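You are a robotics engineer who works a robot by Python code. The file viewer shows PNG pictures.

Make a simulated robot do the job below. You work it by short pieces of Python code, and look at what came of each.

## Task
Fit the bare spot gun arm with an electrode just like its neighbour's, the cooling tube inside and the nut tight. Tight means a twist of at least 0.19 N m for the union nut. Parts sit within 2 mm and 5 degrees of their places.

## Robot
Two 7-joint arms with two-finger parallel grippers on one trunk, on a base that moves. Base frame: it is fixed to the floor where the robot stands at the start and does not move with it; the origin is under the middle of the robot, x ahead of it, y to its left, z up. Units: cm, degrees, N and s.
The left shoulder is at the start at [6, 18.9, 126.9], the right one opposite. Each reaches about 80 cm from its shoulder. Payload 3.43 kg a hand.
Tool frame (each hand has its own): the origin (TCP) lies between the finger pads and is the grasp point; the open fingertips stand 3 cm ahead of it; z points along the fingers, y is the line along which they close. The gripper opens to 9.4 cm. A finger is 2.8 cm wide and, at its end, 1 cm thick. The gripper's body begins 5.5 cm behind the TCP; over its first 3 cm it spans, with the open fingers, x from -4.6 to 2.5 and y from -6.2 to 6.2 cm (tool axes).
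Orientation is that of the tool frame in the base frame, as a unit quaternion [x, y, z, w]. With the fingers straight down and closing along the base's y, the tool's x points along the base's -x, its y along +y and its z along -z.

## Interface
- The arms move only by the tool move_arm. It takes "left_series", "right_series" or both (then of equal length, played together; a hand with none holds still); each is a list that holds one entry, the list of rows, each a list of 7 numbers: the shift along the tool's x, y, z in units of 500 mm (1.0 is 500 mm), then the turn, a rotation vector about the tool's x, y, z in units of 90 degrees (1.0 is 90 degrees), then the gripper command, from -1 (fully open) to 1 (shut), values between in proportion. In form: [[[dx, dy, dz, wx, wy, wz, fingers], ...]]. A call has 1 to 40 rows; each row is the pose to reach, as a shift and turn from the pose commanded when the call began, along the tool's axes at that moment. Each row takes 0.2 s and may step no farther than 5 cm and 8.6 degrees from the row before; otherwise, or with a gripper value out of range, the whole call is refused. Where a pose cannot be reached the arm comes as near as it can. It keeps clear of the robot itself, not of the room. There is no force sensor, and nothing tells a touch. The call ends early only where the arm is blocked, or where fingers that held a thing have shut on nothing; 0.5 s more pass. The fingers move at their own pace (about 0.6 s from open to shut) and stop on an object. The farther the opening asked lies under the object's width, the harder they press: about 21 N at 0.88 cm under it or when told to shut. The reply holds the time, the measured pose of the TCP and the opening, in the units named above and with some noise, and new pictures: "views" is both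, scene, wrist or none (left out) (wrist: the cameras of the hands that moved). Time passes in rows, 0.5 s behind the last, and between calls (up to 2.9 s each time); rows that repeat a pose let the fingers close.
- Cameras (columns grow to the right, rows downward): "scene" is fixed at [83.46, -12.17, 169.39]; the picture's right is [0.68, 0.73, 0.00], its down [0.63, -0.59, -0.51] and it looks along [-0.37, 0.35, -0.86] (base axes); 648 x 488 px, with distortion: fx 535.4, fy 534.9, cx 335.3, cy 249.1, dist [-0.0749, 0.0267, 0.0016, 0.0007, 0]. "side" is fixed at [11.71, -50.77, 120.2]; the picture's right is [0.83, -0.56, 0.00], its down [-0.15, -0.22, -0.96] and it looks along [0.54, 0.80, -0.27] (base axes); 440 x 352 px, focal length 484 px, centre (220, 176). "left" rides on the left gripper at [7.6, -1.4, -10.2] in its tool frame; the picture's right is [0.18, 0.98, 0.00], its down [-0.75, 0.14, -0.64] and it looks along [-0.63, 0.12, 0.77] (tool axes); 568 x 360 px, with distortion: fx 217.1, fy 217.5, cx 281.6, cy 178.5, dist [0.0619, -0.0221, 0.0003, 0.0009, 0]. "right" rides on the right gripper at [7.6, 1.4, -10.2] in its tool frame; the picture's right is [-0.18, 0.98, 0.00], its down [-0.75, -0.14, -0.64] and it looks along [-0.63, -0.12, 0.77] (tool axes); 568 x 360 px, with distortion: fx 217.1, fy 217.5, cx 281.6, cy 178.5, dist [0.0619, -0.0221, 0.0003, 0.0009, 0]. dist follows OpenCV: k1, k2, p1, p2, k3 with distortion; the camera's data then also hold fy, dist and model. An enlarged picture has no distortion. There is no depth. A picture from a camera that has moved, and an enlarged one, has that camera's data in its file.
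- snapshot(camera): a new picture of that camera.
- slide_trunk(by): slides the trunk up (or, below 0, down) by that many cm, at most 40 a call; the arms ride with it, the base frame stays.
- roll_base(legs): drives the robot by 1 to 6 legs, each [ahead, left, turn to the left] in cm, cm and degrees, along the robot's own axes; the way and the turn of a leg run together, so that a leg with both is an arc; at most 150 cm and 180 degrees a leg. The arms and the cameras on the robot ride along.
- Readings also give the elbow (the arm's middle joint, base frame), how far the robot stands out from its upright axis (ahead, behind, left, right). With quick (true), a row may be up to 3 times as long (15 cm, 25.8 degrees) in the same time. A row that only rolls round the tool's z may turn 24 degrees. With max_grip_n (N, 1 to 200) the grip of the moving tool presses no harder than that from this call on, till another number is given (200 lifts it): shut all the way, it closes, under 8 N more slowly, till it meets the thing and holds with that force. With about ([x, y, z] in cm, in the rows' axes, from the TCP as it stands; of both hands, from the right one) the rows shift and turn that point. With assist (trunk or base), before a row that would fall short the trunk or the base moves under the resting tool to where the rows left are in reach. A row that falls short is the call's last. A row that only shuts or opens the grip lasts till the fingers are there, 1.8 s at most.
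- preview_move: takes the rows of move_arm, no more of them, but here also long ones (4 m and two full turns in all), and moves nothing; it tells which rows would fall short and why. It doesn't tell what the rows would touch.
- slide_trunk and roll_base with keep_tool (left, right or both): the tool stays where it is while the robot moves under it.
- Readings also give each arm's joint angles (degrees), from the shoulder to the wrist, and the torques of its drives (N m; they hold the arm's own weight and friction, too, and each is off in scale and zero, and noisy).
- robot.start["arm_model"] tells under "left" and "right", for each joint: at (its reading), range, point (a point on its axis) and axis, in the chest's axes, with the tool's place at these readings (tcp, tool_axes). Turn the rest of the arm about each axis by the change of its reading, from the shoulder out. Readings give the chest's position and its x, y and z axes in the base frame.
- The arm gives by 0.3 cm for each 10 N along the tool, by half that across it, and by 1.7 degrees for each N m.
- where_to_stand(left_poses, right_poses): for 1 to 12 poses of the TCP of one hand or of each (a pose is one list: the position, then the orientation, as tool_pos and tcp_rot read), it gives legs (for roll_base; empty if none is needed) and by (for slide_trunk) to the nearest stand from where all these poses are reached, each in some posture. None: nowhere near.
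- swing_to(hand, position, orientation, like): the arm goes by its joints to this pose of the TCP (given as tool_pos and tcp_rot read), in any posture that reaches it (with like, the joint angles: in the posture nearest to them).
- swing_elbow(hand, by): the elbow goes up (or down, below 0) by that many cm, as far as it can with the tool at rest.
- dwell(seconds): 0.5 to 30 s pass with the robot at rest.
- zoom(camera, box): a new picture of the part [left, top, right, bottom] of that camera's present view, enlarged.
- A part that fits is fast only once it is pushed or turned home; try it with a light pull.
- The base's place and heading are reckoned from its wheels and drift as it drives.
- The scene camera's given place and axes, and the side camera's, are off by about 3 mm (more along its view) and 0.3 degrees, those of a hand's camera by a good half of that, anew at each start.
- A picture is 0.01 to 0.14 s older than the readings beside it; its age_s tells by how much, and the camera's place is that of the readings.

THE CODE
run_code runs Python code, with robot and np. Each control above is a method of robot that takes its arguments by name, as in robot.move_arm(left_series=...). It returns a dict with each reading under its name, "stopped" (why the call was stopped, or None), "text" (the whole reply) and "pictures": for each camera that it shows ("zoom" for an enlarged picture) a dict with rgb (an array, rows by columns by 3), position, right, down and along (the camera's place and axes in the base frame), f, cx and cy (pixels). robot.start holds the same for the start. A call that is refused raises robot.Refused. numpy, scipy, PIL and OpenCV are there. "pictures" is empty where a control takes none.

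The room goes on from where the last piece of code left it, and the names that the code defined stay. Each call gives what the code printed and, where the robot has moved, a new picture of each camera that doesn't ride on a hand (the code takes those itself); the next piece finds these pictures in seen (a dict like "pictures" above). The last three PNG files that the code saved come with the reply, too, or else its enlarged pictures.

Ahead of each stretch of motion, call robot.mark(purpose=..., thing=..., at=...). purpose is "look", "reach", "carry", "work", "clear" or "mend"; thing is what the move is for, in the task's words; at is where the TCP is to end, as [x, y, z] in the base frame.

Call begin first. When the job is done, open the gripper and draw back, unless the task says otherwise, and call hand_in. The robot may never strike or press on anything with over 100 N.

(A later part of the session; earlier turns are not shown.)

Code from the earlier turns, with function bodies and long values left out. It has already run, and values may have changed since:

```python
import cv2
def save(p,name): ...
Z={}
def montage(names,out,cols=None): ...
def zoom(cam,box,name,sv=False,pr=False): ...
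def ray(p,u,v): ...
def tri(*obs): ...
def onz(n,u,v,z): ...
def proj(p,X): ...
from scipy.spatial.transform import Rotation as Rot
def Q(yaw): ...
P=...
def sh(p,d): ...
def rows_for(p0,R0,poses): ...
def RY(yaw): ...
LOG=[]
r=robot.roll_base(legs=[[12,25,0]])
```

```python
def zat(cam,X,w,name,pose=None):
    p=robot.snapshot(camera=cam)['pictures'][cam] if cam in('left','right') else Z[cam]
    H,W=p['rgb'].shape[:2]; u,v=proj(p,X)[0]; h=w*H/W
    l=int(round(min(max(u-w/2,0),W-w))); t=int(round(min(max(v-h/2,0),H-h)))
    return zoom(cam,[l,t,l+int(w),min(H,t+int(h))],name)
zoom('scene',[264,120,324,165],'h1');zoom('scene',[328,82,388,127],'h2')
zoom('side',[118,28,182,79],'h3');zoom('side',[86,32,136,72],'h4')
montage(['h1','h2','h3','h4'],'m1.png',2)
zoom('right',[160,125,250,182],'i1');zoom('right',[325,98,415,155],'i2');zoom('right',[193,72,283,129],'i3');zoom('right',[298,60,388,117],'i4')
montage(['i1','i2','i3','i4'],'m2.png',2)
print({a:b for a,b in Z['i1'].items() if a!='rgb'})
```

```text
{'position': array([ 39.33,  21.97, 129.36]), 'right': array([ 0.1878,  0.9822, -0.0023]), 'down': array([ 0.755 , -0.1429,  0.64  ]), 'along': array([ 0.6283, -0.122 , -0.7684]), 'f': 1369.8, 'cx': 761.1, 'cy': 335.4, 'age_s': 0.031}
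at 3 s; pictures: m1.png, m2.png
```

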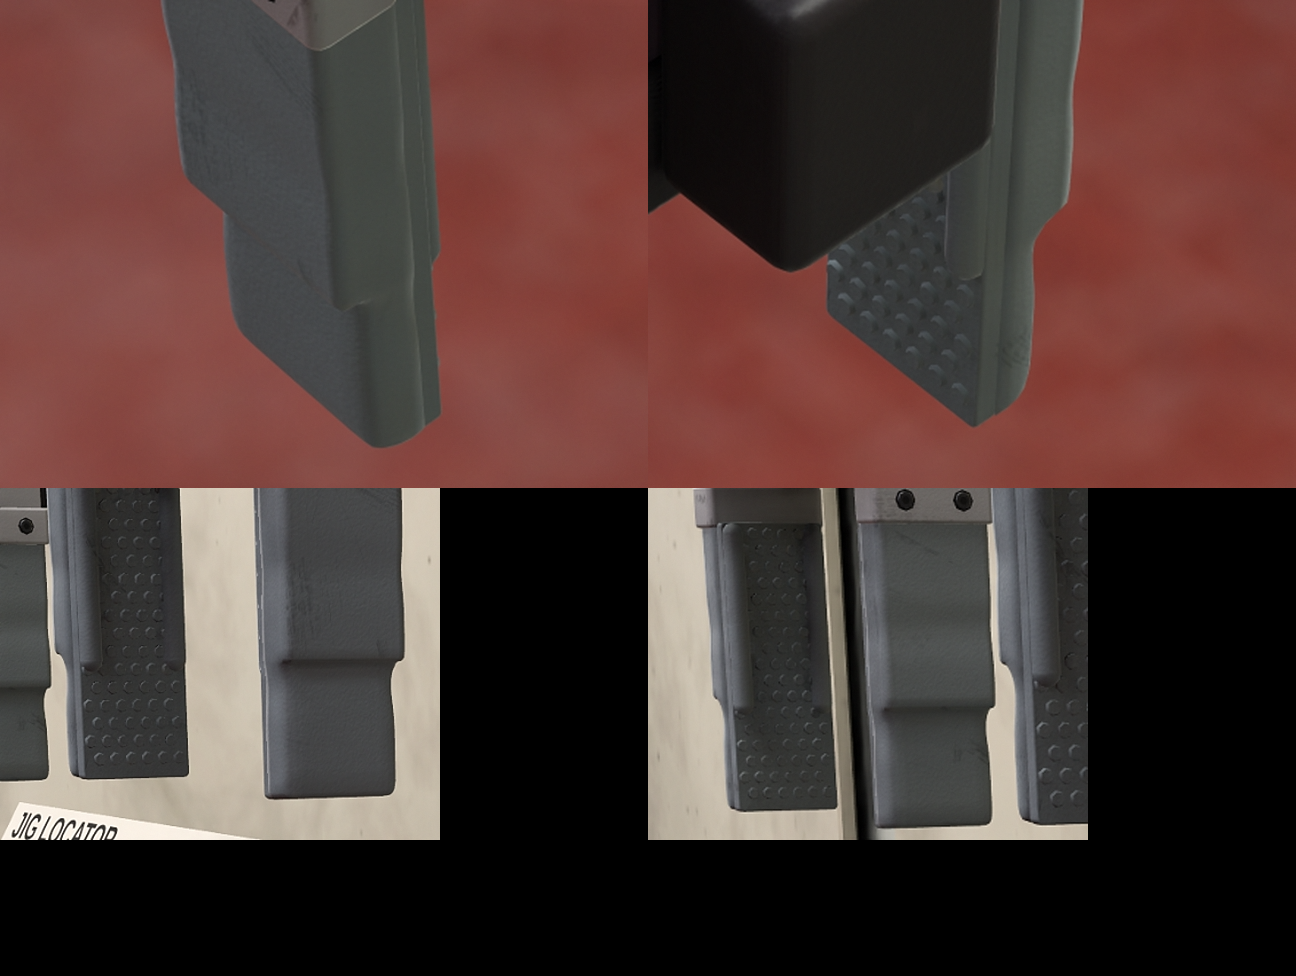

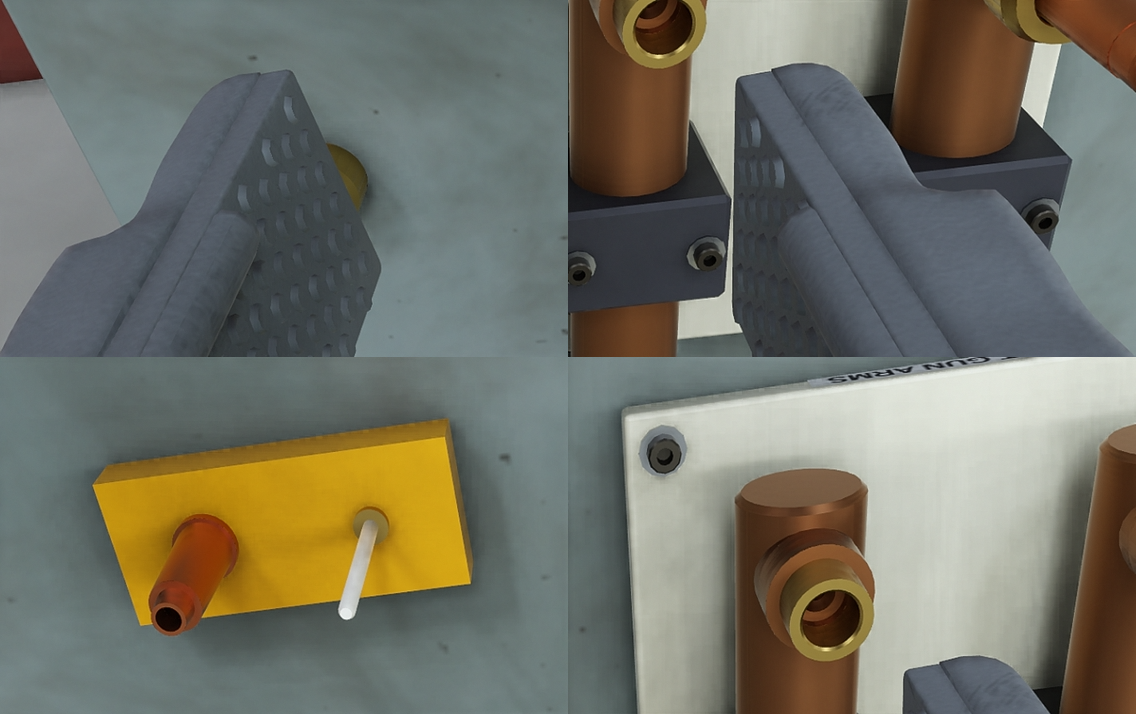

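```python
from scipy.optimize import least_squares
from scipy.sparse import lil_matrix
def camR(p):
    M=np.stack([p['right'],p['down'],p['along']],1); u,s,vt=np.linalg.svd(M); return u@vt
ST={}   # station -> dict(hand, list of tool readings, list of cam readings, opening)
def station(name,hand,r):
    p=robot.snapshot(camera=hand)['pictures'][hand]
    ST[name]=dict(hand=hand,p=np.array(r[hand+'_tool_pos']),R=Rot.from_quat(r[hand+'_tcp_rot']).as_matrix(),cp=np.array(p['position']),cR=camR(p),op=r[hand+'_opening'])
    Z[name]=p
    return p
station('R0','right',r);station('L0','left',r)
# nominal mount (mirror symmetric), from all readings
def nominal():
    T=[];Rs=[]
    L=[(s['hand'],s['p'],s['R'],s['cp'],s['cR']) for s in ST.values()]
    for h in('left','right'):
        q=robot.start['pictures'][h]; L.append((h,np.array(robot.start[h+'_tool_pos']),Rot.from_quat(robot.start[h+'_tcp_rot']).as_matrix(),q['position'],camR(q)))
    S=np.diag([1,-1,1.]);S2=np.diag([-1,1,1.])
    for h,p,R,cp,cR in L:
        t=R.T@(cp-p);M=R.T@cR
        if h=='left': t=S@t;M=S@M@S2
        T.append(t);Rs.append(M)
    t=np.mean(T,0);M=Rot.from_matrix(Rs).mean().as_matrix()
    t=np.clip(t,np.array([7.6,1.4,-10.2])-.04,np.array([7.6,1.4,-10.2])+.04)
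    return {'right':(t,M),'left':(S@t,S@M@S2)},np.array(T)
print(nominal())
OBS=[]  # (cam: 'scene'/'side'/station, x,y normalised, point, sigma rad)
def ob(cam,img,u,v,pt,s=1.5):
    p=Z[img]; OBS.append((cam,(u-p['cx'])/p['f'],(v-p['cy'])/p['f'],pt,s/p['f']))
for pt,a,b,c in [('H1',(188,467),(325,263),(139,268)),('H2',(73,329),(223,293),(93,128)),('H3',(421,69),(80,178),(445,78)),('H4',(536,198),(176,154),(471,226)),
  ('tubetop',(388.5,80),(162,37),(346,256)),('collar',(392.5,192),(162,186),(371,168)),('shanktop',(210,235),(234,112),(168.5,262))]:
    ob('scene','c1',*a,pt);ob('side','a3',*b,pt);ob('R0','i3',*c,pt)
ob('scene','d1',306.5,218,'sock',3);ob('side','e1',207,119,'sock',3);ob('R0','i4',262.5,262.5,'sock')
ob('scene','a1',62,458,'bolt1');ob('side','g2',376,128,'bolt1');ob('R0','i4',97,100,'bolt1')
ob('side','a2',343,194,'cb1');ob('R0','i2',140,259,'cb1');ob('side','a2',381,213,'cb2');ob('R0','i2',12,274,'cb2')
ob('scene','c2',328.5,219,'nuttop');ob('side','b2',216,146,'nuttop',2)
ob('scene','a1',371,70,'captop',3);ob('side','b1',198,145,'captop',3)
ob('scene','a1',422,101,'nbtop',3);ob('side','b4',206,53,'nbtop',3)
ob('scene','a1',580,347,'cb3');ob('side','a2',261,147,'cb3');ob('scene','a1',505,407,'cb4');ob('side','a2',293,165,'cb4')
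ob('scene','h1',441,415,('R0',-1,-1),3);ob('scene','h2',327,427,('R0',-1,1),3);ob('scene','h2',180,312,('R0',1,1),4)
ob('side','h3',188,287,('R0',-1,1),2);ob('side','h3',84,291,('R0',1,1),3);ob('side','h3',265,307,('R0',1,-1),2)
ob('R0','i1',290,70,('R0',1,-1),3);ob('R0','i1',381,266,('R0',-1,-1),3);ob('R0','i2',169,78,('R0',1,1),3)
ob('side','h4',189,320,('L0',-1,1),2);ob('side','h4',91,323,('L0',1,1),3);ob('side','h4',226,337,('L0',1,-1),3)
CAL={}
def rv(w): return Rot.from_rotvec(np.radians(w)).as_matrix()
def BA(pr=True):
    NM=nominal()[0]; sts=list(ST); pts=sorted({o[3] for o in OBS if isinstance(o[3],str)})
    def unpack(x):
        C={};T={};Mt={}
        od=x[24:27];Ro=rv([0,0,od[2]]);c0=np.array([12.5,25,0])
        for i,c in enumerate(['scene','side']):
            d=x[6*i:6*i+6];C[c]=(Ro@(Z[c]['position']+d[:3]-c0)+c0+[od[0],od[1],0],Ro@rv(d[3:])@camR(Z[c]))
        for i,h in enumerate(['right','left']):
            d=x[12+6*i:18+6*i];Mt[h]=(NM[h][0]+d[:3],rv(d[3:])@NM[h][1])
        for i,s in enumerate(sts):
            d=x[30+6*i:36+6*i];p=ST[s]['p']+d[:3];R=rv(d[3:])@ST[s]['R'];T[s]=(p,R);t,M=Mt[ST[s]['hand']];C[s]=(p+R@t,R@M)
        k=30+6*len(sts);X={n:x[k+3*i:k+3*i+3] for i,n in enumerate(pts)}
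        return C,T,Mt,X
    def res(x,det=False):
        C,T,Mt,X=unpack(x);r=[]
        for cam,a,b,pt,s in OBS:
            if isinstance(pt,str): W=X[pt]
            else:
                p,R=T[pt[0]];W=p+R@np.array([pt[1]*(1.35+x[27]),pt[2]*(ST[pt[0]]['op']/2+x[28]),3+x[29]])
            v=C[cam][1].T@(W-C[cam][0]);r+=[(v[0]/v[2]-a)/s,(v[1]/v[2]-b)/s]
        if det: return np.array(r).reshape(-1,2)
        r+=list(x[:12]/np.array([.35]*3+[.3]*3+[.35]*3+[.3]*3))+list(x[12:24]/.18)+list(x[24:27]/[.5,.5,.5])+list(x[27:30]/[.1,.05,.05])
        for i,s in enumerate(sts):
            d=x[30+6*i:36+6*i];r+=list(d[:3]/.07)+list(d[3:]/.13)
            p,R=T[s];t,M=NM[ST[s]['hand']]
            r+=list((p+R@t-ST[s]['cp'])/.08)+list(np.degrees(Rot.from_matrix(R@M@ST[s]['cR'].T).as_rotvec())/.15)
        return np.array(r)
    x0=np.zeros(30+6*len(sts)+3*len(pts))
    for i,n in enumerate(pts): x0[30+6*len(sts)+3*i:][:3]=CAL.get('X',{}).get(n,[55,20,85])
    s=least_squares(res,x0,loss='soft_l1',f_scale=2)
    C,T,Mt,X=unpack(s.x);CAL.update(C=C,T=T,M=Mt,X=X,x=s.x)
    sd=np.sqrt(np.diag(np.linalg.pinv(s.jac.T@s.jac)))
    if pr:
        np.set_printoptions(precision=2,suppress=True,linewidth=160)
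        print('cost',s.cost,'scene',s.x[:6],'side',s.x[6:12],'\nmounts',s.x[12:18],s.x[18:24],'odo',s.x[24:27],'pad',s.x[27:30])
        k=30+6*len(sts)
        for i,n in enumerate(pts): print(n,X[n],sd[k+3*i:k+3*i+3])
        for o,e in zip(OBS,res(s.x,True)):
            if np.abs(e).max()>2: print('out',o[0],o[3],e)
BA()
```

```text
({'right': (array([  7.64      ,   1.39993202, -10.23833895]), array([[-1.83922041e-01, -7.54083623e-01, -6.30500255e-01],
       [ 9.82940641e-01, -1.40698073e-01, -1.18455680e-01],
       [ 6.15316932e-04, -6.41530936e-01,  7.67096917e-01]])), 'left': (array([  7.64      ,  -1.39993202, -10.23833895]), array([[ 1.83922041e-01, -7.54083623e-01, -6.30500255e-01],
       [ 9.82940641e-01,  1.40698073e-01,  1.18455680e-01],
       [-6.15316932e-04, -6.41530936e-01,  7.67096917e-01]]))}, array([[  7.63614522,   1.34886021, -10.31750271],
       [  7.70394283,   1.43086789, -10.20543394],
       [  7.72958452,   1.49      , -10.21547958],
       [  7.54044494,   1.33      , -10.21493956]]))
cost 7.883325038272271 scene [ 0.09  0.12 -0.34  0.02 -0.1  -0.05] side [-0.06 -0.07  0.16  0.    0.01 -0.03] 
mounts [-0.07  0.14  0.09 -0.07 -0.08 -0.  ] [ 0. -0. -0.  0.  0. -0.] odo [0.07 0.09 0.02] pad [ 0.01  0.06 -0.01]
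H1 [56.91  3.53 82.13] [0.12 0.12 0.2 ]
H2 [51.95  3.82 82.15] [0.12 0.12 0.2 ]
H3 [52.63 15.77 82.14] [0.11 0.11 0.2 ]
H4 [57.63 15.45 82.13] [0.12 0.11 0.2 ]
bolt1 [52.96 25.9  82.03] [0.11 0.13 0.22]
captop [48.24 50.85 82.41] [0.14 0.29 0.22]
cb1 [65.01 31.14 88.21] [0.16 0.15 0.2 ]
cb2 [64.79 26.85 88.23] [0.15 0.13 0.19]
cb3 [65.74 42.12 88.29] [0.15 0.19 0.2 ]
cb4 [65.48 37.74 88.24] [0.14 0.17 0.19]
collar [54.93 12.63 82.4 ] [0.12 0.11 0.2 ]
nbtop [56.61 40.4  97.28] [0.12 0.19 0.15]
nuttop [67.52 -2.15 82.19] [0.15 0.14 0.21]
shanktop [54.6   6.84 88.22] [0.11 0.1  0.17]
sock [55.95 29.51 90.03] [0.1  0.12 0.16]
tubetop [54.95 12.61 89.51] [0.1  0.1  0.16]
at 3 s; pictures: none, as the robot has not moved
```

```python
CMD={'right':dict(p=CAL['T']['R0'][0].copy(),yaw=-0.15,g=-1.),'left':dict(p=CAL['T']['L0'][0].copy(),yaw=-0.15,g=-1.)}
def G(op): return float(np.clip(1-2*op/9.4,-1,1))
def path(hand,wps,yaw=None,op=None,step=3.5,rad=3.0,ystep=7.5,gspan=(0,1),yspan=(0,1),nmin=2,start=None):
    c=start or CMD[hand]; W=[c['p']]+[np.array(w,float) for w in wps]; pts=[W[0]]
    for i in range(1,len(W)-1):
        a,b,d=W[i-1],W[i],W[i+1];la=np.linalg.norm(b-a);ld=np.linalg.norm(d-b)
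        r_=min(rad,la*(0.9 if i==1 else .5),ld*(0.9 if i==len(W)-2 else .5))
        s=b-(b-a)/la*r_;e=b+(d-b)/ld*r_
        pts+=[(1-t)**2*s+2*t*(1-t)*b+t*t*e for t in np.linspace(0,1,12)]
    pts.append(W[-1]);pts=np.array(pts);S=np.r_[0,np.cumsum(np.linalg.norm(np.diff(pts,axis=0),axis=1))]
    y1=c['yaw'] if yaw is None else yaw; g1=c['g'] if op is None else G(op)
    for n in range(nmin,200):
        v=np.array([min(1,(i+.6)/2.5,(n-i-.5)/3) for i in range(n)]);f=np.cumsum(v)/v.sum()
        fy=np.clip((f-yspan[0])/(yspan[1]-yspan[0]),0,1)
        if np.diff(np.r_[0,f]).max()*S[-1]<=step and np.diff(np.r_[0,fy]).max()*abs(y1-c['yaw'])<=ystep: break
    fg=np.clip((f-gspan[0])/(gspan[1]-gspan[0]),0,1)
    return [(np.array([np.interp(t*S[-1],S,pts[:,k]) for k in range(3)]),c['yaw']+(y1-c['yaw'])*ty,c['g']+(g1-c['g'])*tg) for t,ty,tg in zip(f,fy,fg)]
def mk(hand,poses):
    c=CMD[hand];R0=RY(c['yaw'])
    return [[*map(float,R0.inv().apply(p-c['p'])/50),0.,0.,float(-(y-c['yaw'])/90),float(np.clip(g,-1,1))] for p,y,g in poses]
def show(hand,r):
    print('t',r['t'],'stopped',r['stopped'],'| cmd',CMD[hand]['p'],round(CMD[hand]['yaw'],1),'| pos',r[hand+'_tool_pos'],'d',np.array(r[hand+'_tool_pos'])-CMD[hand]['p'],'rot err',np.degrees((Rot.from_quat(r[hand+'_tcp_rot'])*RY(CMD[hand]['yaw']).inv()).as_rotvec()),'open',r[hand+'_opening'],'\n   q',r[hand+'_joint angles'],'tq',r[hand+'_joint torques'],'chest',r['chest position'])
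def play(hand,poses,**kw):
    r=robot.move_arm(**{hand+'_series':[mk(hand,poses)]},**kw);LOG.append(r)
    p,y,g=poses[-1];CMD[hand]=dict(p=np.array(p,float),yaw=y,g=g);r['cmd']=(hand,dict(CMD[hand]))
    show(hand,r)
    if r['stopped']: print(r['text']); raise RuntimeError('stopped')
    return r
def go(hand,wps,kw={},**k): return play(hand,path(hand,wps,**k),**kw)
X=CAL['X']
tgt=[X['tubetop'][0],X['tubetop'][1],93.3]
robot.mark(purpose='reach',thing='cooling tube',at=[float(tgt[0]),float(tgt[1]),89.6])
r=go('right',[[tgt[0],tgt[1],98],tgt],op=2.6,yaw=0,step=4)
station('R1','right',r)
zat('right',X['collar']+[0,-3,0],230,'j1');zat('right',X['tubetop']+[0,0,-2],120,'j2');zat('right',X['shanktop'],90,'j3');zat('right',X['sock'],120,'j4')
montage(['j1','j2','j3','j4'],'m1.png',2)
zat('scene',X['tubetop'],60,'k1');zat('side',X['tubetop'],60,'k2');montage(['k1','k2','R1'],'m2.png',2)
```

```text
t 5.5 stopped None | cmd [54.95 12.61 93.3 ] 0.0 | pos [54.89, 12.52, 93.26] d [-0.06 -0.09 -0.04] rot err [-0.11  0.23 -0.23] open 2.75 
   q [-10.1, 45.9, 26.6, 94.3, -0.5, 13.4, 10.6] tq [0.28, -15.66, -5.99, -0.35, -0.04, -0.02, -0.14] chest [12.56, 25.2, 126.95]
at 6 s; pictures: scene, side, m1.png, m2.png
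```

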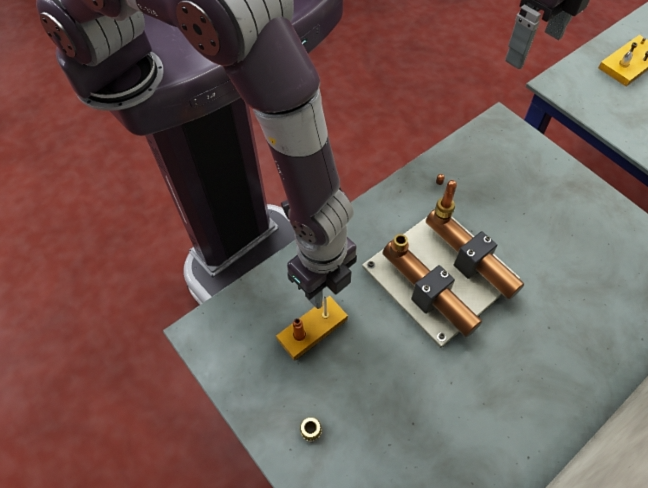

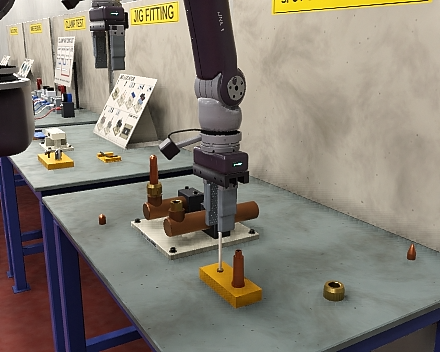

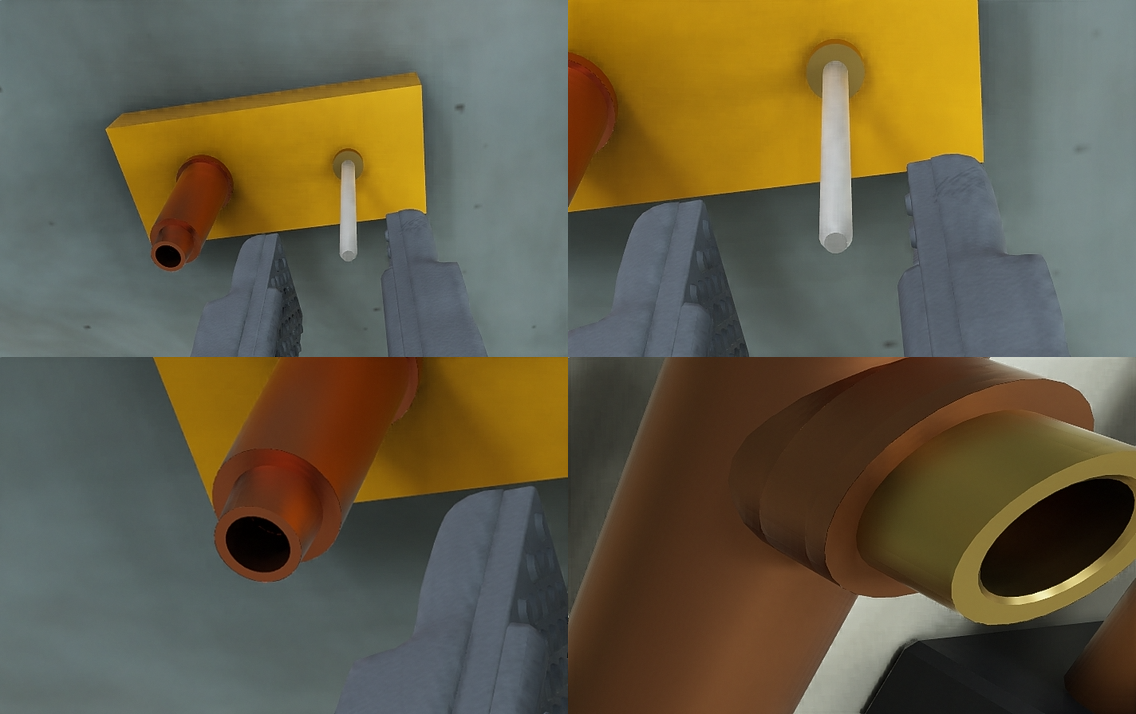

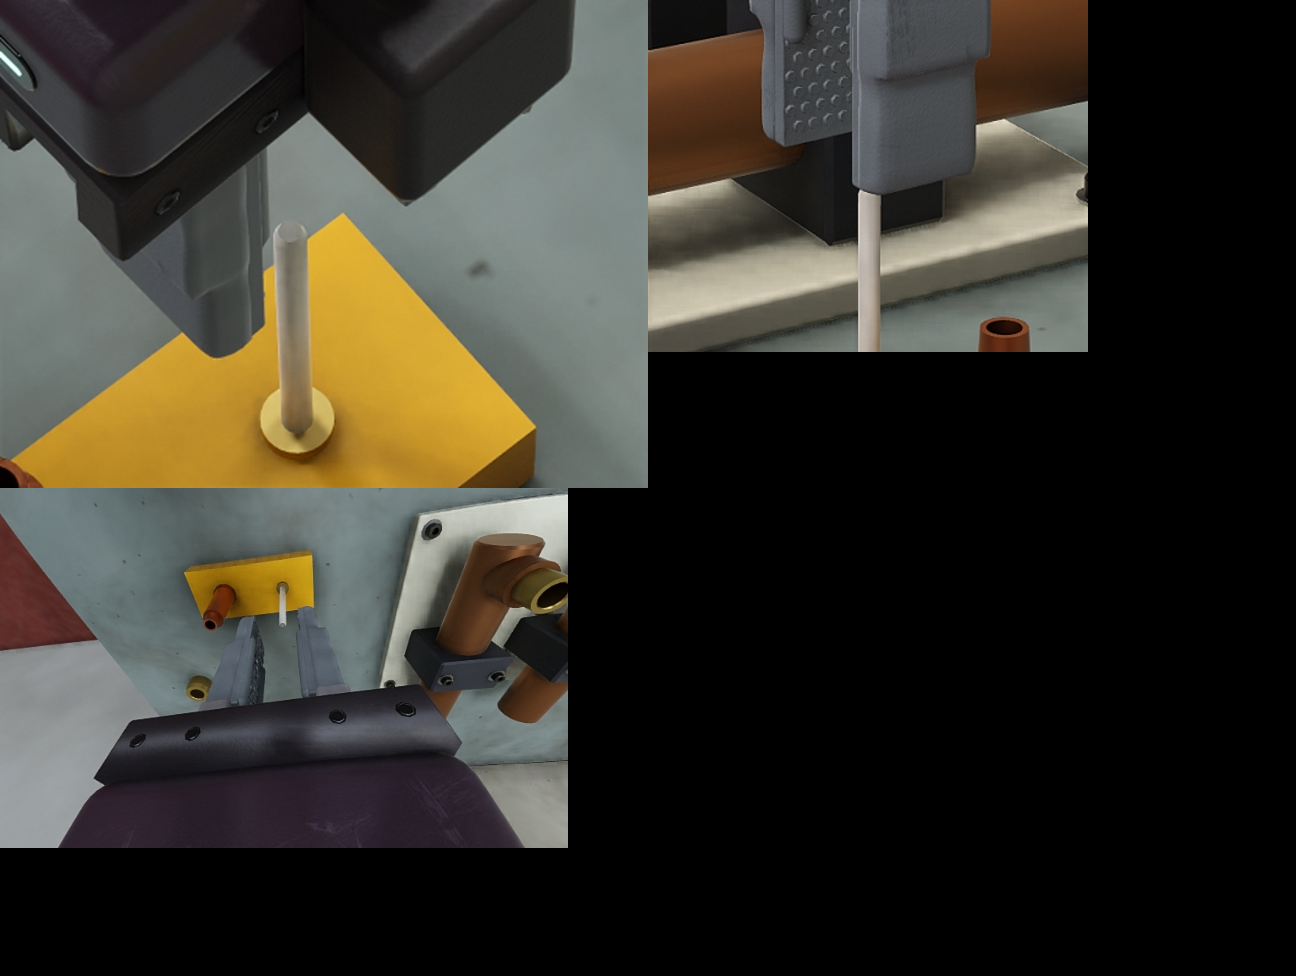

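```python
ob('R1','j1',106,128,'H2');ob('R1','j1',421,85,'H3');ob('R1','j2',267.5,70,'collar');ob('R1','j2',268,242.5,'tubetop');ob('R1','j3',258.5,186.5,'shanktop');ob('R1','j4',488,180,'sock',6)
ob('R1','j2',134,200,('R1',1,-1),2);ob('R1','j2',339,164,('R1',1,1),2);ob('R1','j3',535,129,('R1',1,-1),2.5)
ob('scene','k1',265,325,('R1',-1,-1),2.5);ob('scene','k1',406,205,('R1',-1,1),3)
ob('side','k2',136,146,('R1',1,1),2);ob('side','k2',205,184,('R1',1,-1),2)
ob('scene','k1',291,232,'tubetop');ob('scene','k1',297.5,419,'collar');ob('scene','k1',343,213,'H3');ob('scene','k1',536,427,'H4');ob('side','k2',356,327.5,'shanktop')
BA()
def intool(st,W): p,R=CAL['T'][st]; return R.T@(W-p)
print(CAL['T']['R1'][0],np.degrees((Rot.from_matrix(CAL['T']['R1'][1])*RY(0).inv()).as_rotvec()),intool('R1',CAL['X']['tubetop']),intool('R1',CAL['X']['collar']))
zat('right',X['nuttop'],90,'j5');zat('right',X['bolt1'],90,'j6');zat('right',(X['cb1']+X['cb2'])/2,100,'j7');zat('scene',(X['cb1']+X['cb2'])/2,80,'j8')
montage(['j5','j6','j7','j8'],'m1.png',2)
```

```text
cost 13.5704947158573 scene [ 0.14  0.13 -0.18  0.07 -0.19 -0.07] side [-0.11 -0.16  0.15  0.    0.   -0.01] 
mounts [-0.02  0.16  0.04 -0.17 -0.12 -0.02] [ 0.  0.  0.  0. -0. -0.] odo [ 0.06 -0.05 -0.01] pad [ 0.01  0.07 -0.  ]
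H1 [57.    3.52 81.96] [0.07 0.08 0.11]
H2 [52.01  3.82 81.97] [0.07 0.07 0.1 ]
H3 [52.71 15.79 81.97] [0.06 0.07 0.1 ]
H4 [57.71 15.48 81.97] [0.06 0.07 0.11]
bolt1 [53.04 25.98 81.85] [0.07 0.08 0.14]
captop [48.31 51.05 82.24] [0.12 0.23 0.17]
cb1 [65.15 31.25 88.07] [0.11 0.1  0.14]
cb2 [64.92 26.93 88.09] [0.1  0.09 0.13]
cb3 [65.87 42.26 88.15] [0.1  0.14 0.15]
cb4 [65.6  37.86 88.11] [0.09 0.13 0.14]
collar [55.01 12.65 82.21] [0.06 0.06 0.1 ]
nbtop [56.69 40.52 97.19] [0.1  0.16 0.12]
nuttop [67.64 -2.18 82.04] [0.08 0.09 0.11]
shanktop [54.68  6.85 88.06] [0.06 0.06 0.08]
sock [56.04 29.59 89.88] [0.06 0.07 0.09]
tubetop [55.03 12.63 89.37] [0.05 0.05 0.08]
[54.89 12.46 93.32] [-0.11  0.23 -0.22] [-0.16  0.17  3.94] [-0.17  0.21 11.11]
at 6 s; pictures: m1.png
```

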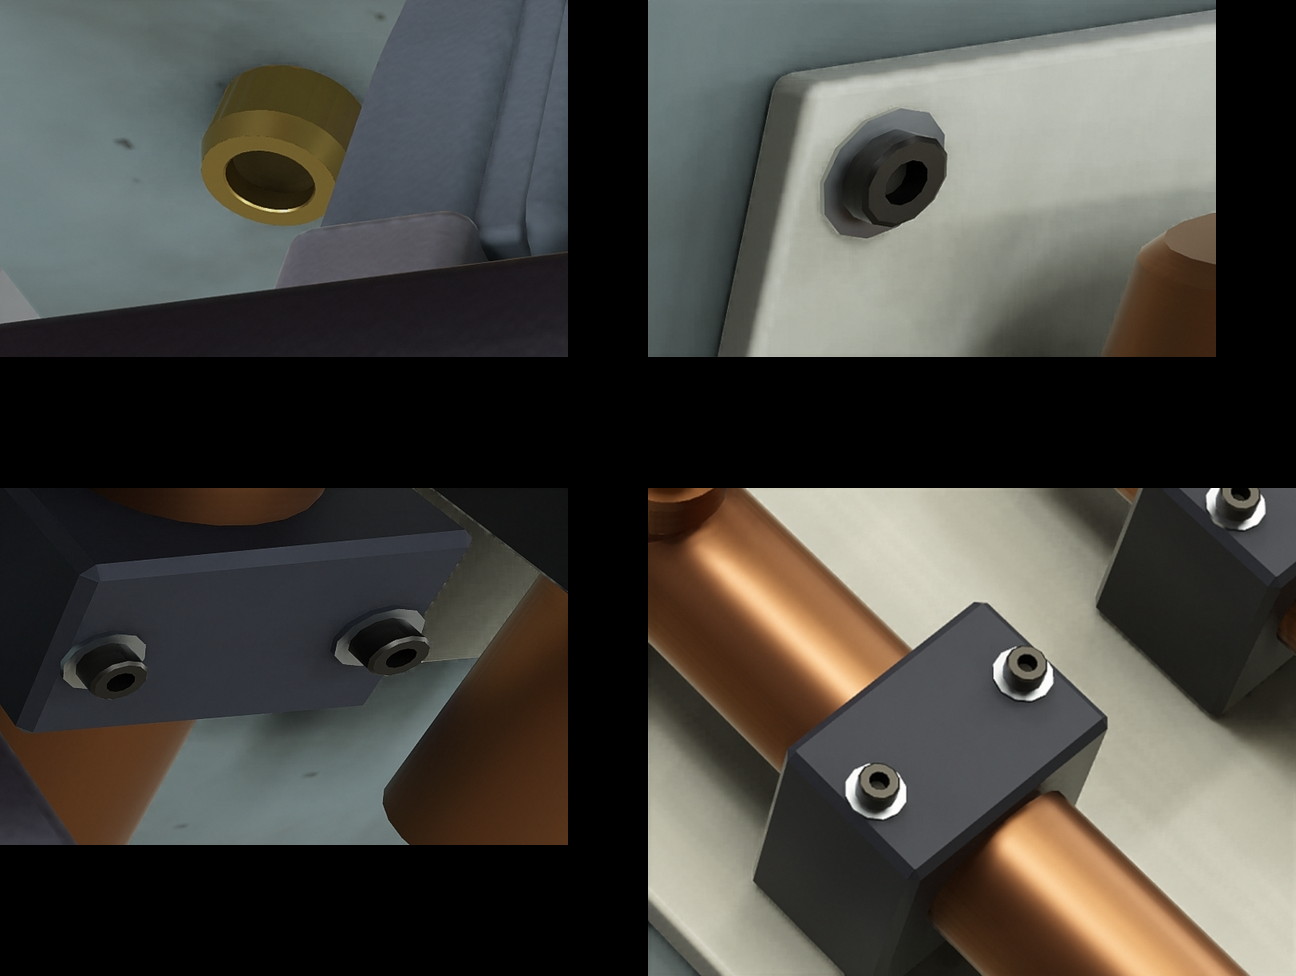

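```python
ob('R1','j5',270.5,182,'nuttop');ob('R1','j6',258,179,'bolt1');ob('R1','j7',401,170,'cb1');ob('R1','j7',121.5,193,'cb2');ob('scene','j8',379,174,'cb1');ob('scene','j8',231,292.5,'cb2')
BA(False);X=CAL['X'];print(X['tubetop'],X['sock'],CAL['T']['R1'][0],intool('R1',X['tubetop']))
CMD['right']['p']=CAL['T']['R1'][0].copy()
tg=[float(X['tubetop'][0]),float(X['tubetop'][1]),float(X['tubetop'][2]+0.5)]
robot.mark(purpose='reach',thing='cooling tube',at=tg)
ps=path('right',[tg],op=1.4,step=1.5)
ps+=[(ps[-1][0],0,G(1.4)),(ps[-1][0],0,1.)]
r=play('right',ps)
station('R2','right',r)
zat('right',X['collar']+[0,-2,2],230,'l1');zat('right',X['collar']+[0,0,3],120,'l2');zat('side',X['collar']+[0,0,3],70,'l3');zat('scene',X['collar']+[0,0,2],60,'l4')
montage(['l1','l2','l3','l4'],'m1.png',2)
```

```text
[55.03 12.62 89.38] [56.03 29.56 89.9 ] [54.88 12.46 93.32] [-0.16  0.17  3.94]
t 7.2 stopped None | cmd [55.03 12.62 89.88] 0 | pos [55.02, 12.56, 89.88] d [-0.01 -0.06 -0.  ] rot err [ 0.11  0.23 -0.34] open 0.39 
   q [-10.2, 51.7, 27.4, 90.1, 0.6, 10.9, 9.7] tq [0.07, -16.12, -6.11, -0.61, 0.0, -0.04, -0.08] chest [12.56, 25.2, 126.95]
at 7 s; pictures: scene, side, m1.png
```

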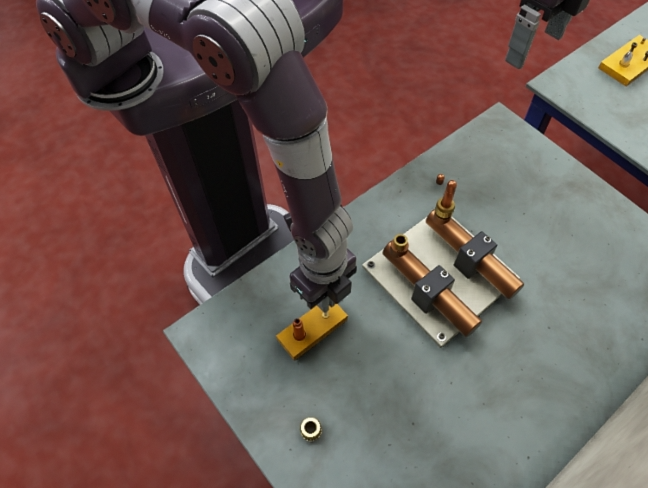

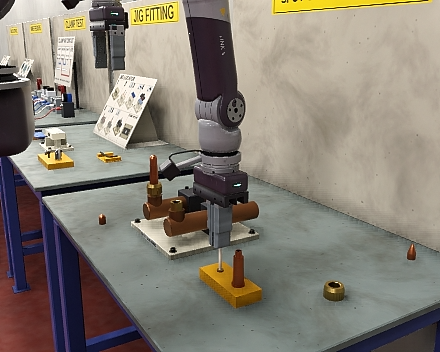

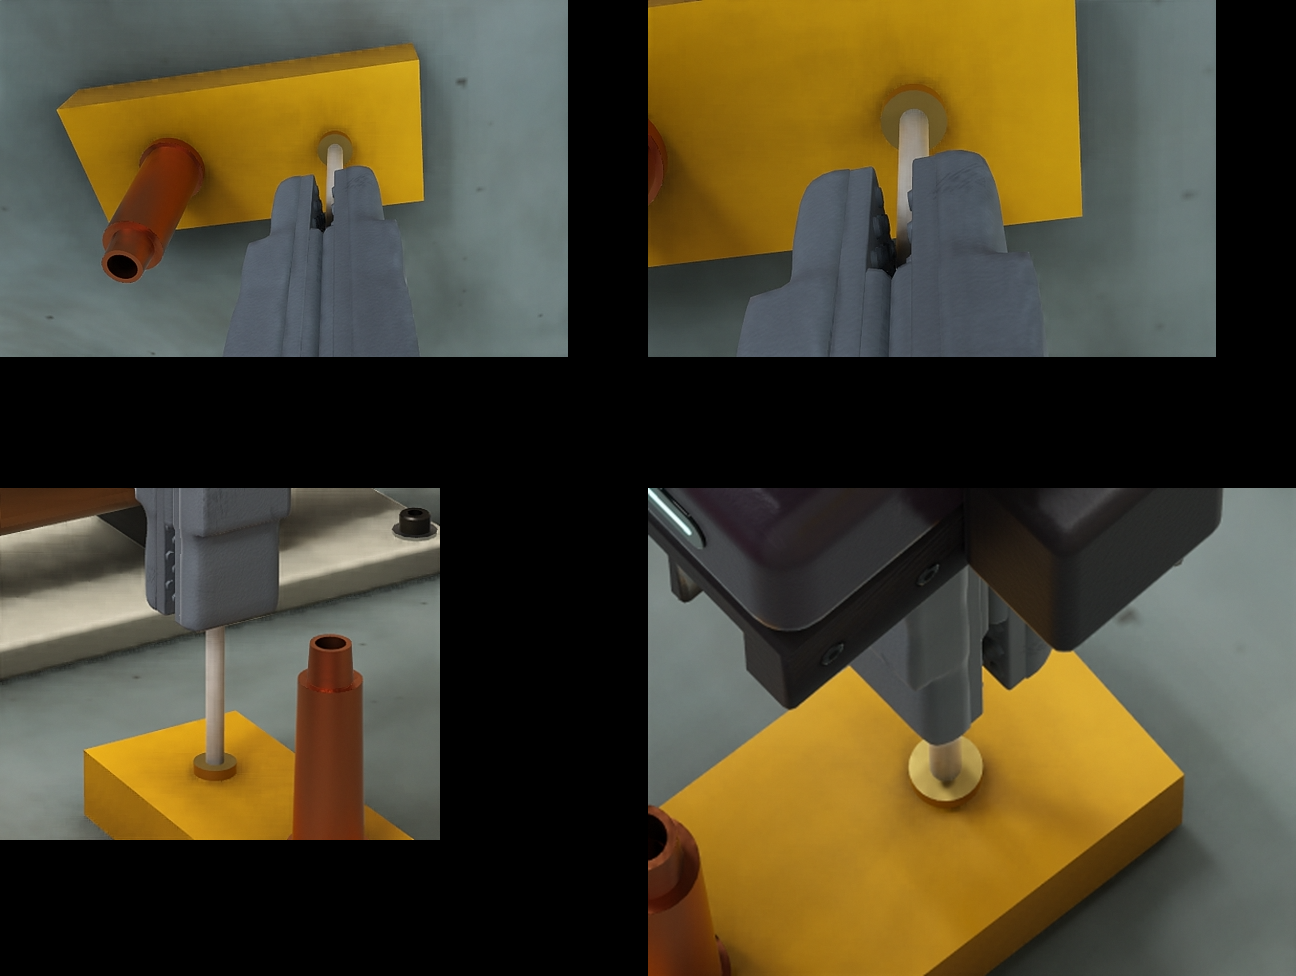

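```python
ob('R2','l1',57,110,'H2');ob('R2','l1',419,60,'H3');ob('R2','l2',435,217,'H4');ob('R2','l1',122.5,266.5,'shanktop')
ob('R2','l2',225,167,('R2',1,-1),2);ob('R2','l2',265,159,('R2',1,1),2);ob('scene','l4',335,227,('R2',-1,-1),2.5);ob('scene','l4',360,202,('R2',-1,1),2.5)
ob('R2','l2',266.5,120.5,'collar2');ob('side','l3',215,273.5,'collar2');ob('scene','l4',298,280,'collar2')
BA(False);X=CAL['X'];print(X['collar2'],X['collar'],intool('R2',X['collar2']),CAL['T']['R2'][0],X['sock'])
S=X['sock'].copy();p=CMD['right']['p']
robot.mark(purpose='carry',thing='cooling tube',at=[float(S[0]),float(S[1]),96.2])
ps=[(p+[0,0,d],0,1.) for d in(0.4,1.2,2.3)]
ps+=path('right',[[p[0],p[1],102],[S[0],S[1],102.5],[S[0],S[1],100.5]],start=dict(p=ps[-1][0],yaw=0,g=1.),step=4,rad=5)
r=play('right',ps)
station('R3','right',r)
zat('right',S+[0,0,1],90,'n1');zat('right',S+[0,0,1],240,'n2');zat('side',S+[0,0,3],70,'n3');zat('scene',S+[0,0,2],70,'n4')
montage(['n1','n2','n3','n4'],'m1.png',2)
```

```text
[55.09 12.59 82.26] [55.05 12.61 82.23] [-0.12  0.    7.66] [55.   12.57 89.92] [56.07 29.55 89.9 ]
t 10.1 stopped None | cmd [ 56.07  29.55 100.5 ] 0.0 | pos [56.06, 29.65, 100.51] d [-0.01  0.1   0.01] rot err [ 0.11  0.11 -0.34] open 0.39 
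   q [-32.1, 45.3, 18.1, 84.5, 0.2, 32.2, 32.0] tq [-0.54, -17.35, -7.11, -1.46, 0.03, -0.03, -0.1] chest [12.56, 25.06, 126.89]
at 10 s; pictures: scene, side, m1.png
```

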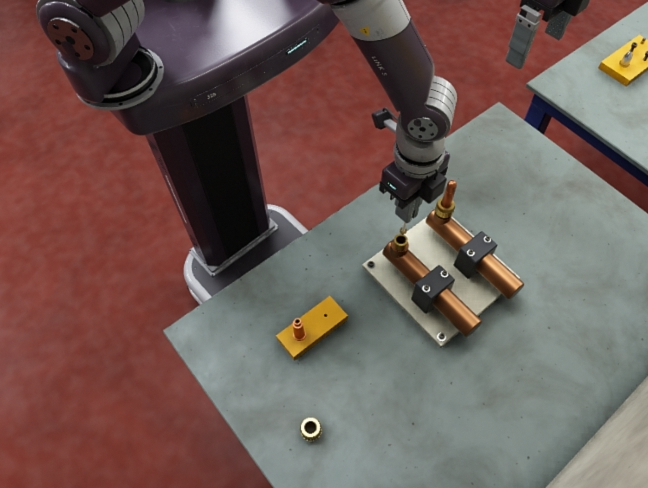

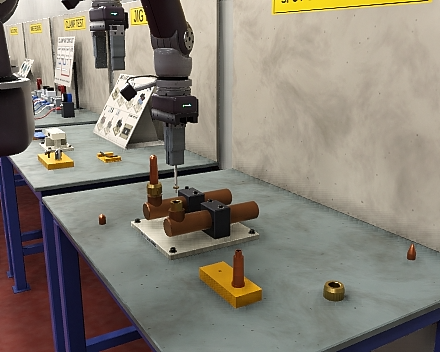

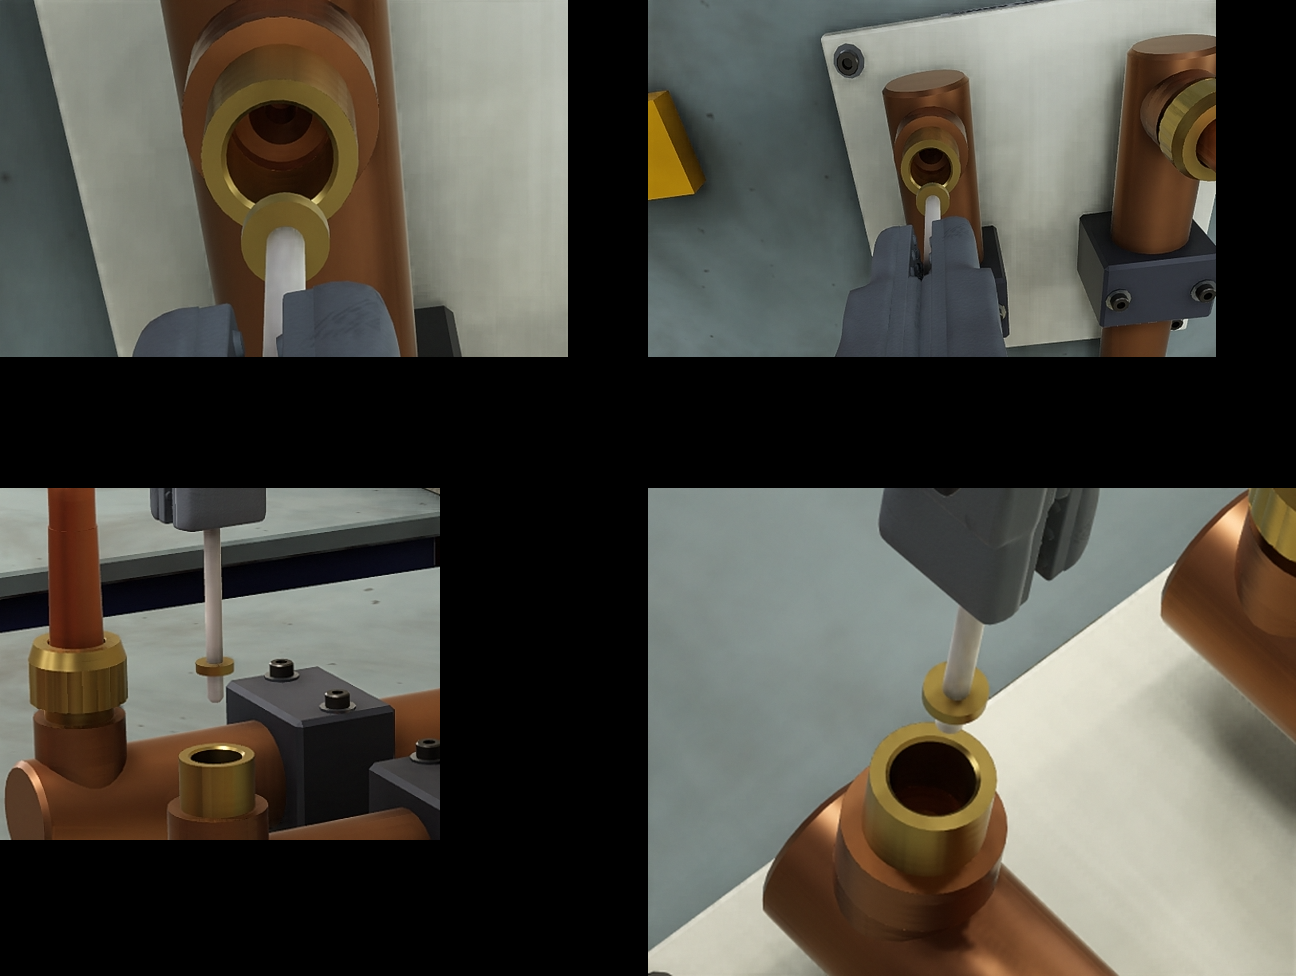

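```python
def cam_of(img,cam):
    p=dict(Z[img]);o,R=CAL['C'][cam];p.update(position=o,right=R[:,0],down=R[:,1],along=R[:,2]);return p
def circ(c,r_,n=72): a=np.linspace(0,2*np.pi,n,endpoint=False);return np.array(c)+np.stack([r_*np.cos(a),r_*np.sin(a),0*a],1)
def overlay(img,cam,circles,name,gamma=1,sc=2):
    p=cam_of(img,cam);I=(255*(np.asarray(p['rgb'])/255.)**gamma).astype(np.uint8);I=cv2.resize(I,None,fx=sc,fy=sc,interpolation=cv2.INTER_CUBIC)
    cols=[(0,255,0),(0,255,255),(255,0,255),(80,80,255),(255,255,255),(255,0,0)]
    for k,(c,r_) in enumerate(circles):
        for u,v in proj(p,circ(c,r_,48)): cv2.circle(I,(int(round(u*sc)),int(round(v*sc))),1,cols[k%6],-1)
    Z[name]=dict(rgb=I)
ob('R3','n1',280,157,'sock');ob('R3','n1',285.5,243,'collar3');ob('side','n3',214.5,174,'collar3',1);ob('scene','n4',308,201,'collar3',1)
ob('side','n3',217,267,'sock',1);ob('scene','n4',285,289,'sock',1)
ob('R3','n2',199.5,64,'bolt1');ob('R3','n2',473,303,'cb4');ob('R3','n2',559,293,'cb3');ob('side','n3',281.5,175,'cb3');ob('side','n3',337.5,205.5,'cb4');ob('side','n3',428,255.5,'cb1')
ob('R3','n1',229,305,('R3',1,-1),2.5);ob('R3','n1',283,294,('R3',1,1),2.5);ob('scene','n4',381,113,('R3',-1,-1),2.5);ob('scene','n4',402,92,('R3',-1,1),2.5)
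ob('side','n3',216,213,'tip3',1);ob('scene','n4',301,235,'tip3',3)
BA();X=CAL['X'];S=X['sock'].copy()
print(intool('R3',X['collar3']),CAL['T']['R3'][0])
zat('right',S+[0,0,-.5],56,'n5')
overlay('n5','R3',[],'o0',.5)
overlay('n5','R3',[(S,1.2),(S,.82),(S-[0,0,1.5],.82),(S-[0,0,1.5],.62),(S-[0,0,2.3],.62),(S-[0,0,2.3],.28),(X['collar3'],.575)],'o1',.5)
montage(['o0','o1'],'m1.png',1)
```

```text
cost 27.576712314070747 scene [ 0.2   0.16 -0.07  0.03 -0.21 -0.06] side [-0.16 -0.21  0.14 -0.03 -0.08 -0.02] 
mounts [ 0.04  0.19  0.02 -0.1  -0.16  0.06] [ 0. -0. -0.  0. -0. -0.] odo [ 0.06 -0.1   0.02] pad [ 0.01  0.08 -0.  ]
H1 [57.06  3.47 81.95] [0.06 0.06 0.09]
H2 [52.06  3.76 81.96] [0.05 0.05 0.09]
H3 [52.76 15.75 81.97] [0.05 0.04 0.09]
H4 [57.77 15.44 81.98] [0.05 0.04 0.08]
bolt1 [53.06 25.97 81.83] [0.05 0.05 0.1 ]
captop [48.34 51.04 82.2 ] [0.11 0.2  0.15]
cb1 [65.21 31.24 88.16] [0.05 0.05 0.08]
cb2 [64.95 26.87 88.15] [0.05 0.05 0.08]
cb3 [65.89 42.25 88.14] [0.07 0.09 0.1 ]
cb4 [65.64 37.86 88.12] [0.07 0.08 0.09]
collar [55.06 12.61 82.19] [0.05 0.04 0.08]
collar2 [55.1  12.59 82.23] [0.05 0.04 0.08]
collar3 [56.15 29.67 92.93] [0.04 0.04 0.07]
nbtop [56.72 40.53 97.17] [0.09 0.15 0.11]
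nuttop [67.73 -2.22 82.05] [0.06 0.06 0.09]
shanktop [54.72  6.8  88.06] [0.04 0.04 0.07]
sock [56.1  29.58 89.87] [0.04 0.04 0.07]
tip3 [56.16 29.68 91.65] [0.05 0.07 0.07]
tubetop [55.08 12.6  89.36] [0.04 0.04 0.07]
[-0.11 -0.    7.65] [ 56.06  29.66 100.58]
at 10 s; pictures: m1.png
```

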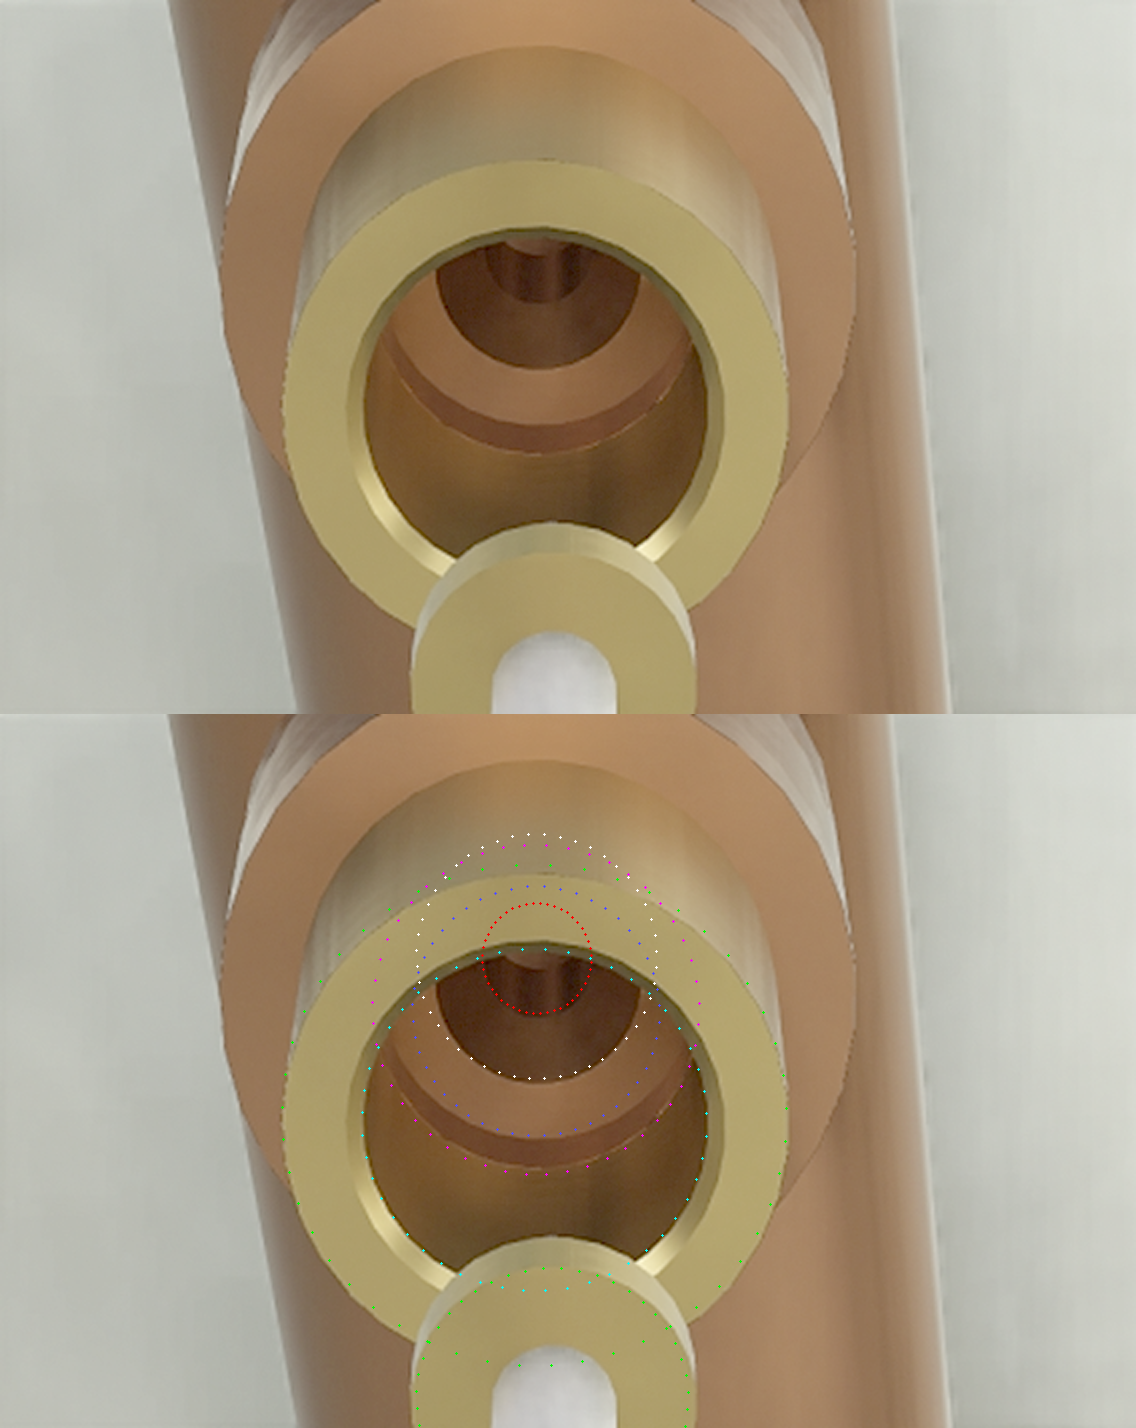

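```python
robot.mark(purpose='carry',thing='cooling tube',at=[56.03,29.47,95.85])
r=play('right',[(np.array([56.03,29.47,z]),0,1.) for z in (100,99,98,97.2,96.6,96.15,95.85)])
station('R4','right',r)
def look(tag,zs=4):
    zat('right',S+[0,0,0],90,tag+'a');zat('left',S+[0,0,2],90,tag+'b');zat('side',S+[0,0,zs-1],70,tag+'c');zat('scene',S+[0,0,2],70,tag+'d')
    montage([tag+k for k in 'abcd'],'m1.png',2)
look('p')
```

```text
t 11.8 stopped None | cmd [56.03 29.47 95.85] 0 | pos [56.03, 29.55, 95.74] d [ 0.    0.08 -0.11] rot err [ 0.11  0.23 -0.34] open 0.39 
   q [-31.9, 51.4, 19.7, 81.0, 0.4, 27.8, 31.6] tq [0.54, -17.38, -6.57, -1.47, -0.06, -0.06, -0.09] chest [12.53, 25.08, 126.89]
at 12 s; pictures: scene, side, m1.png
```

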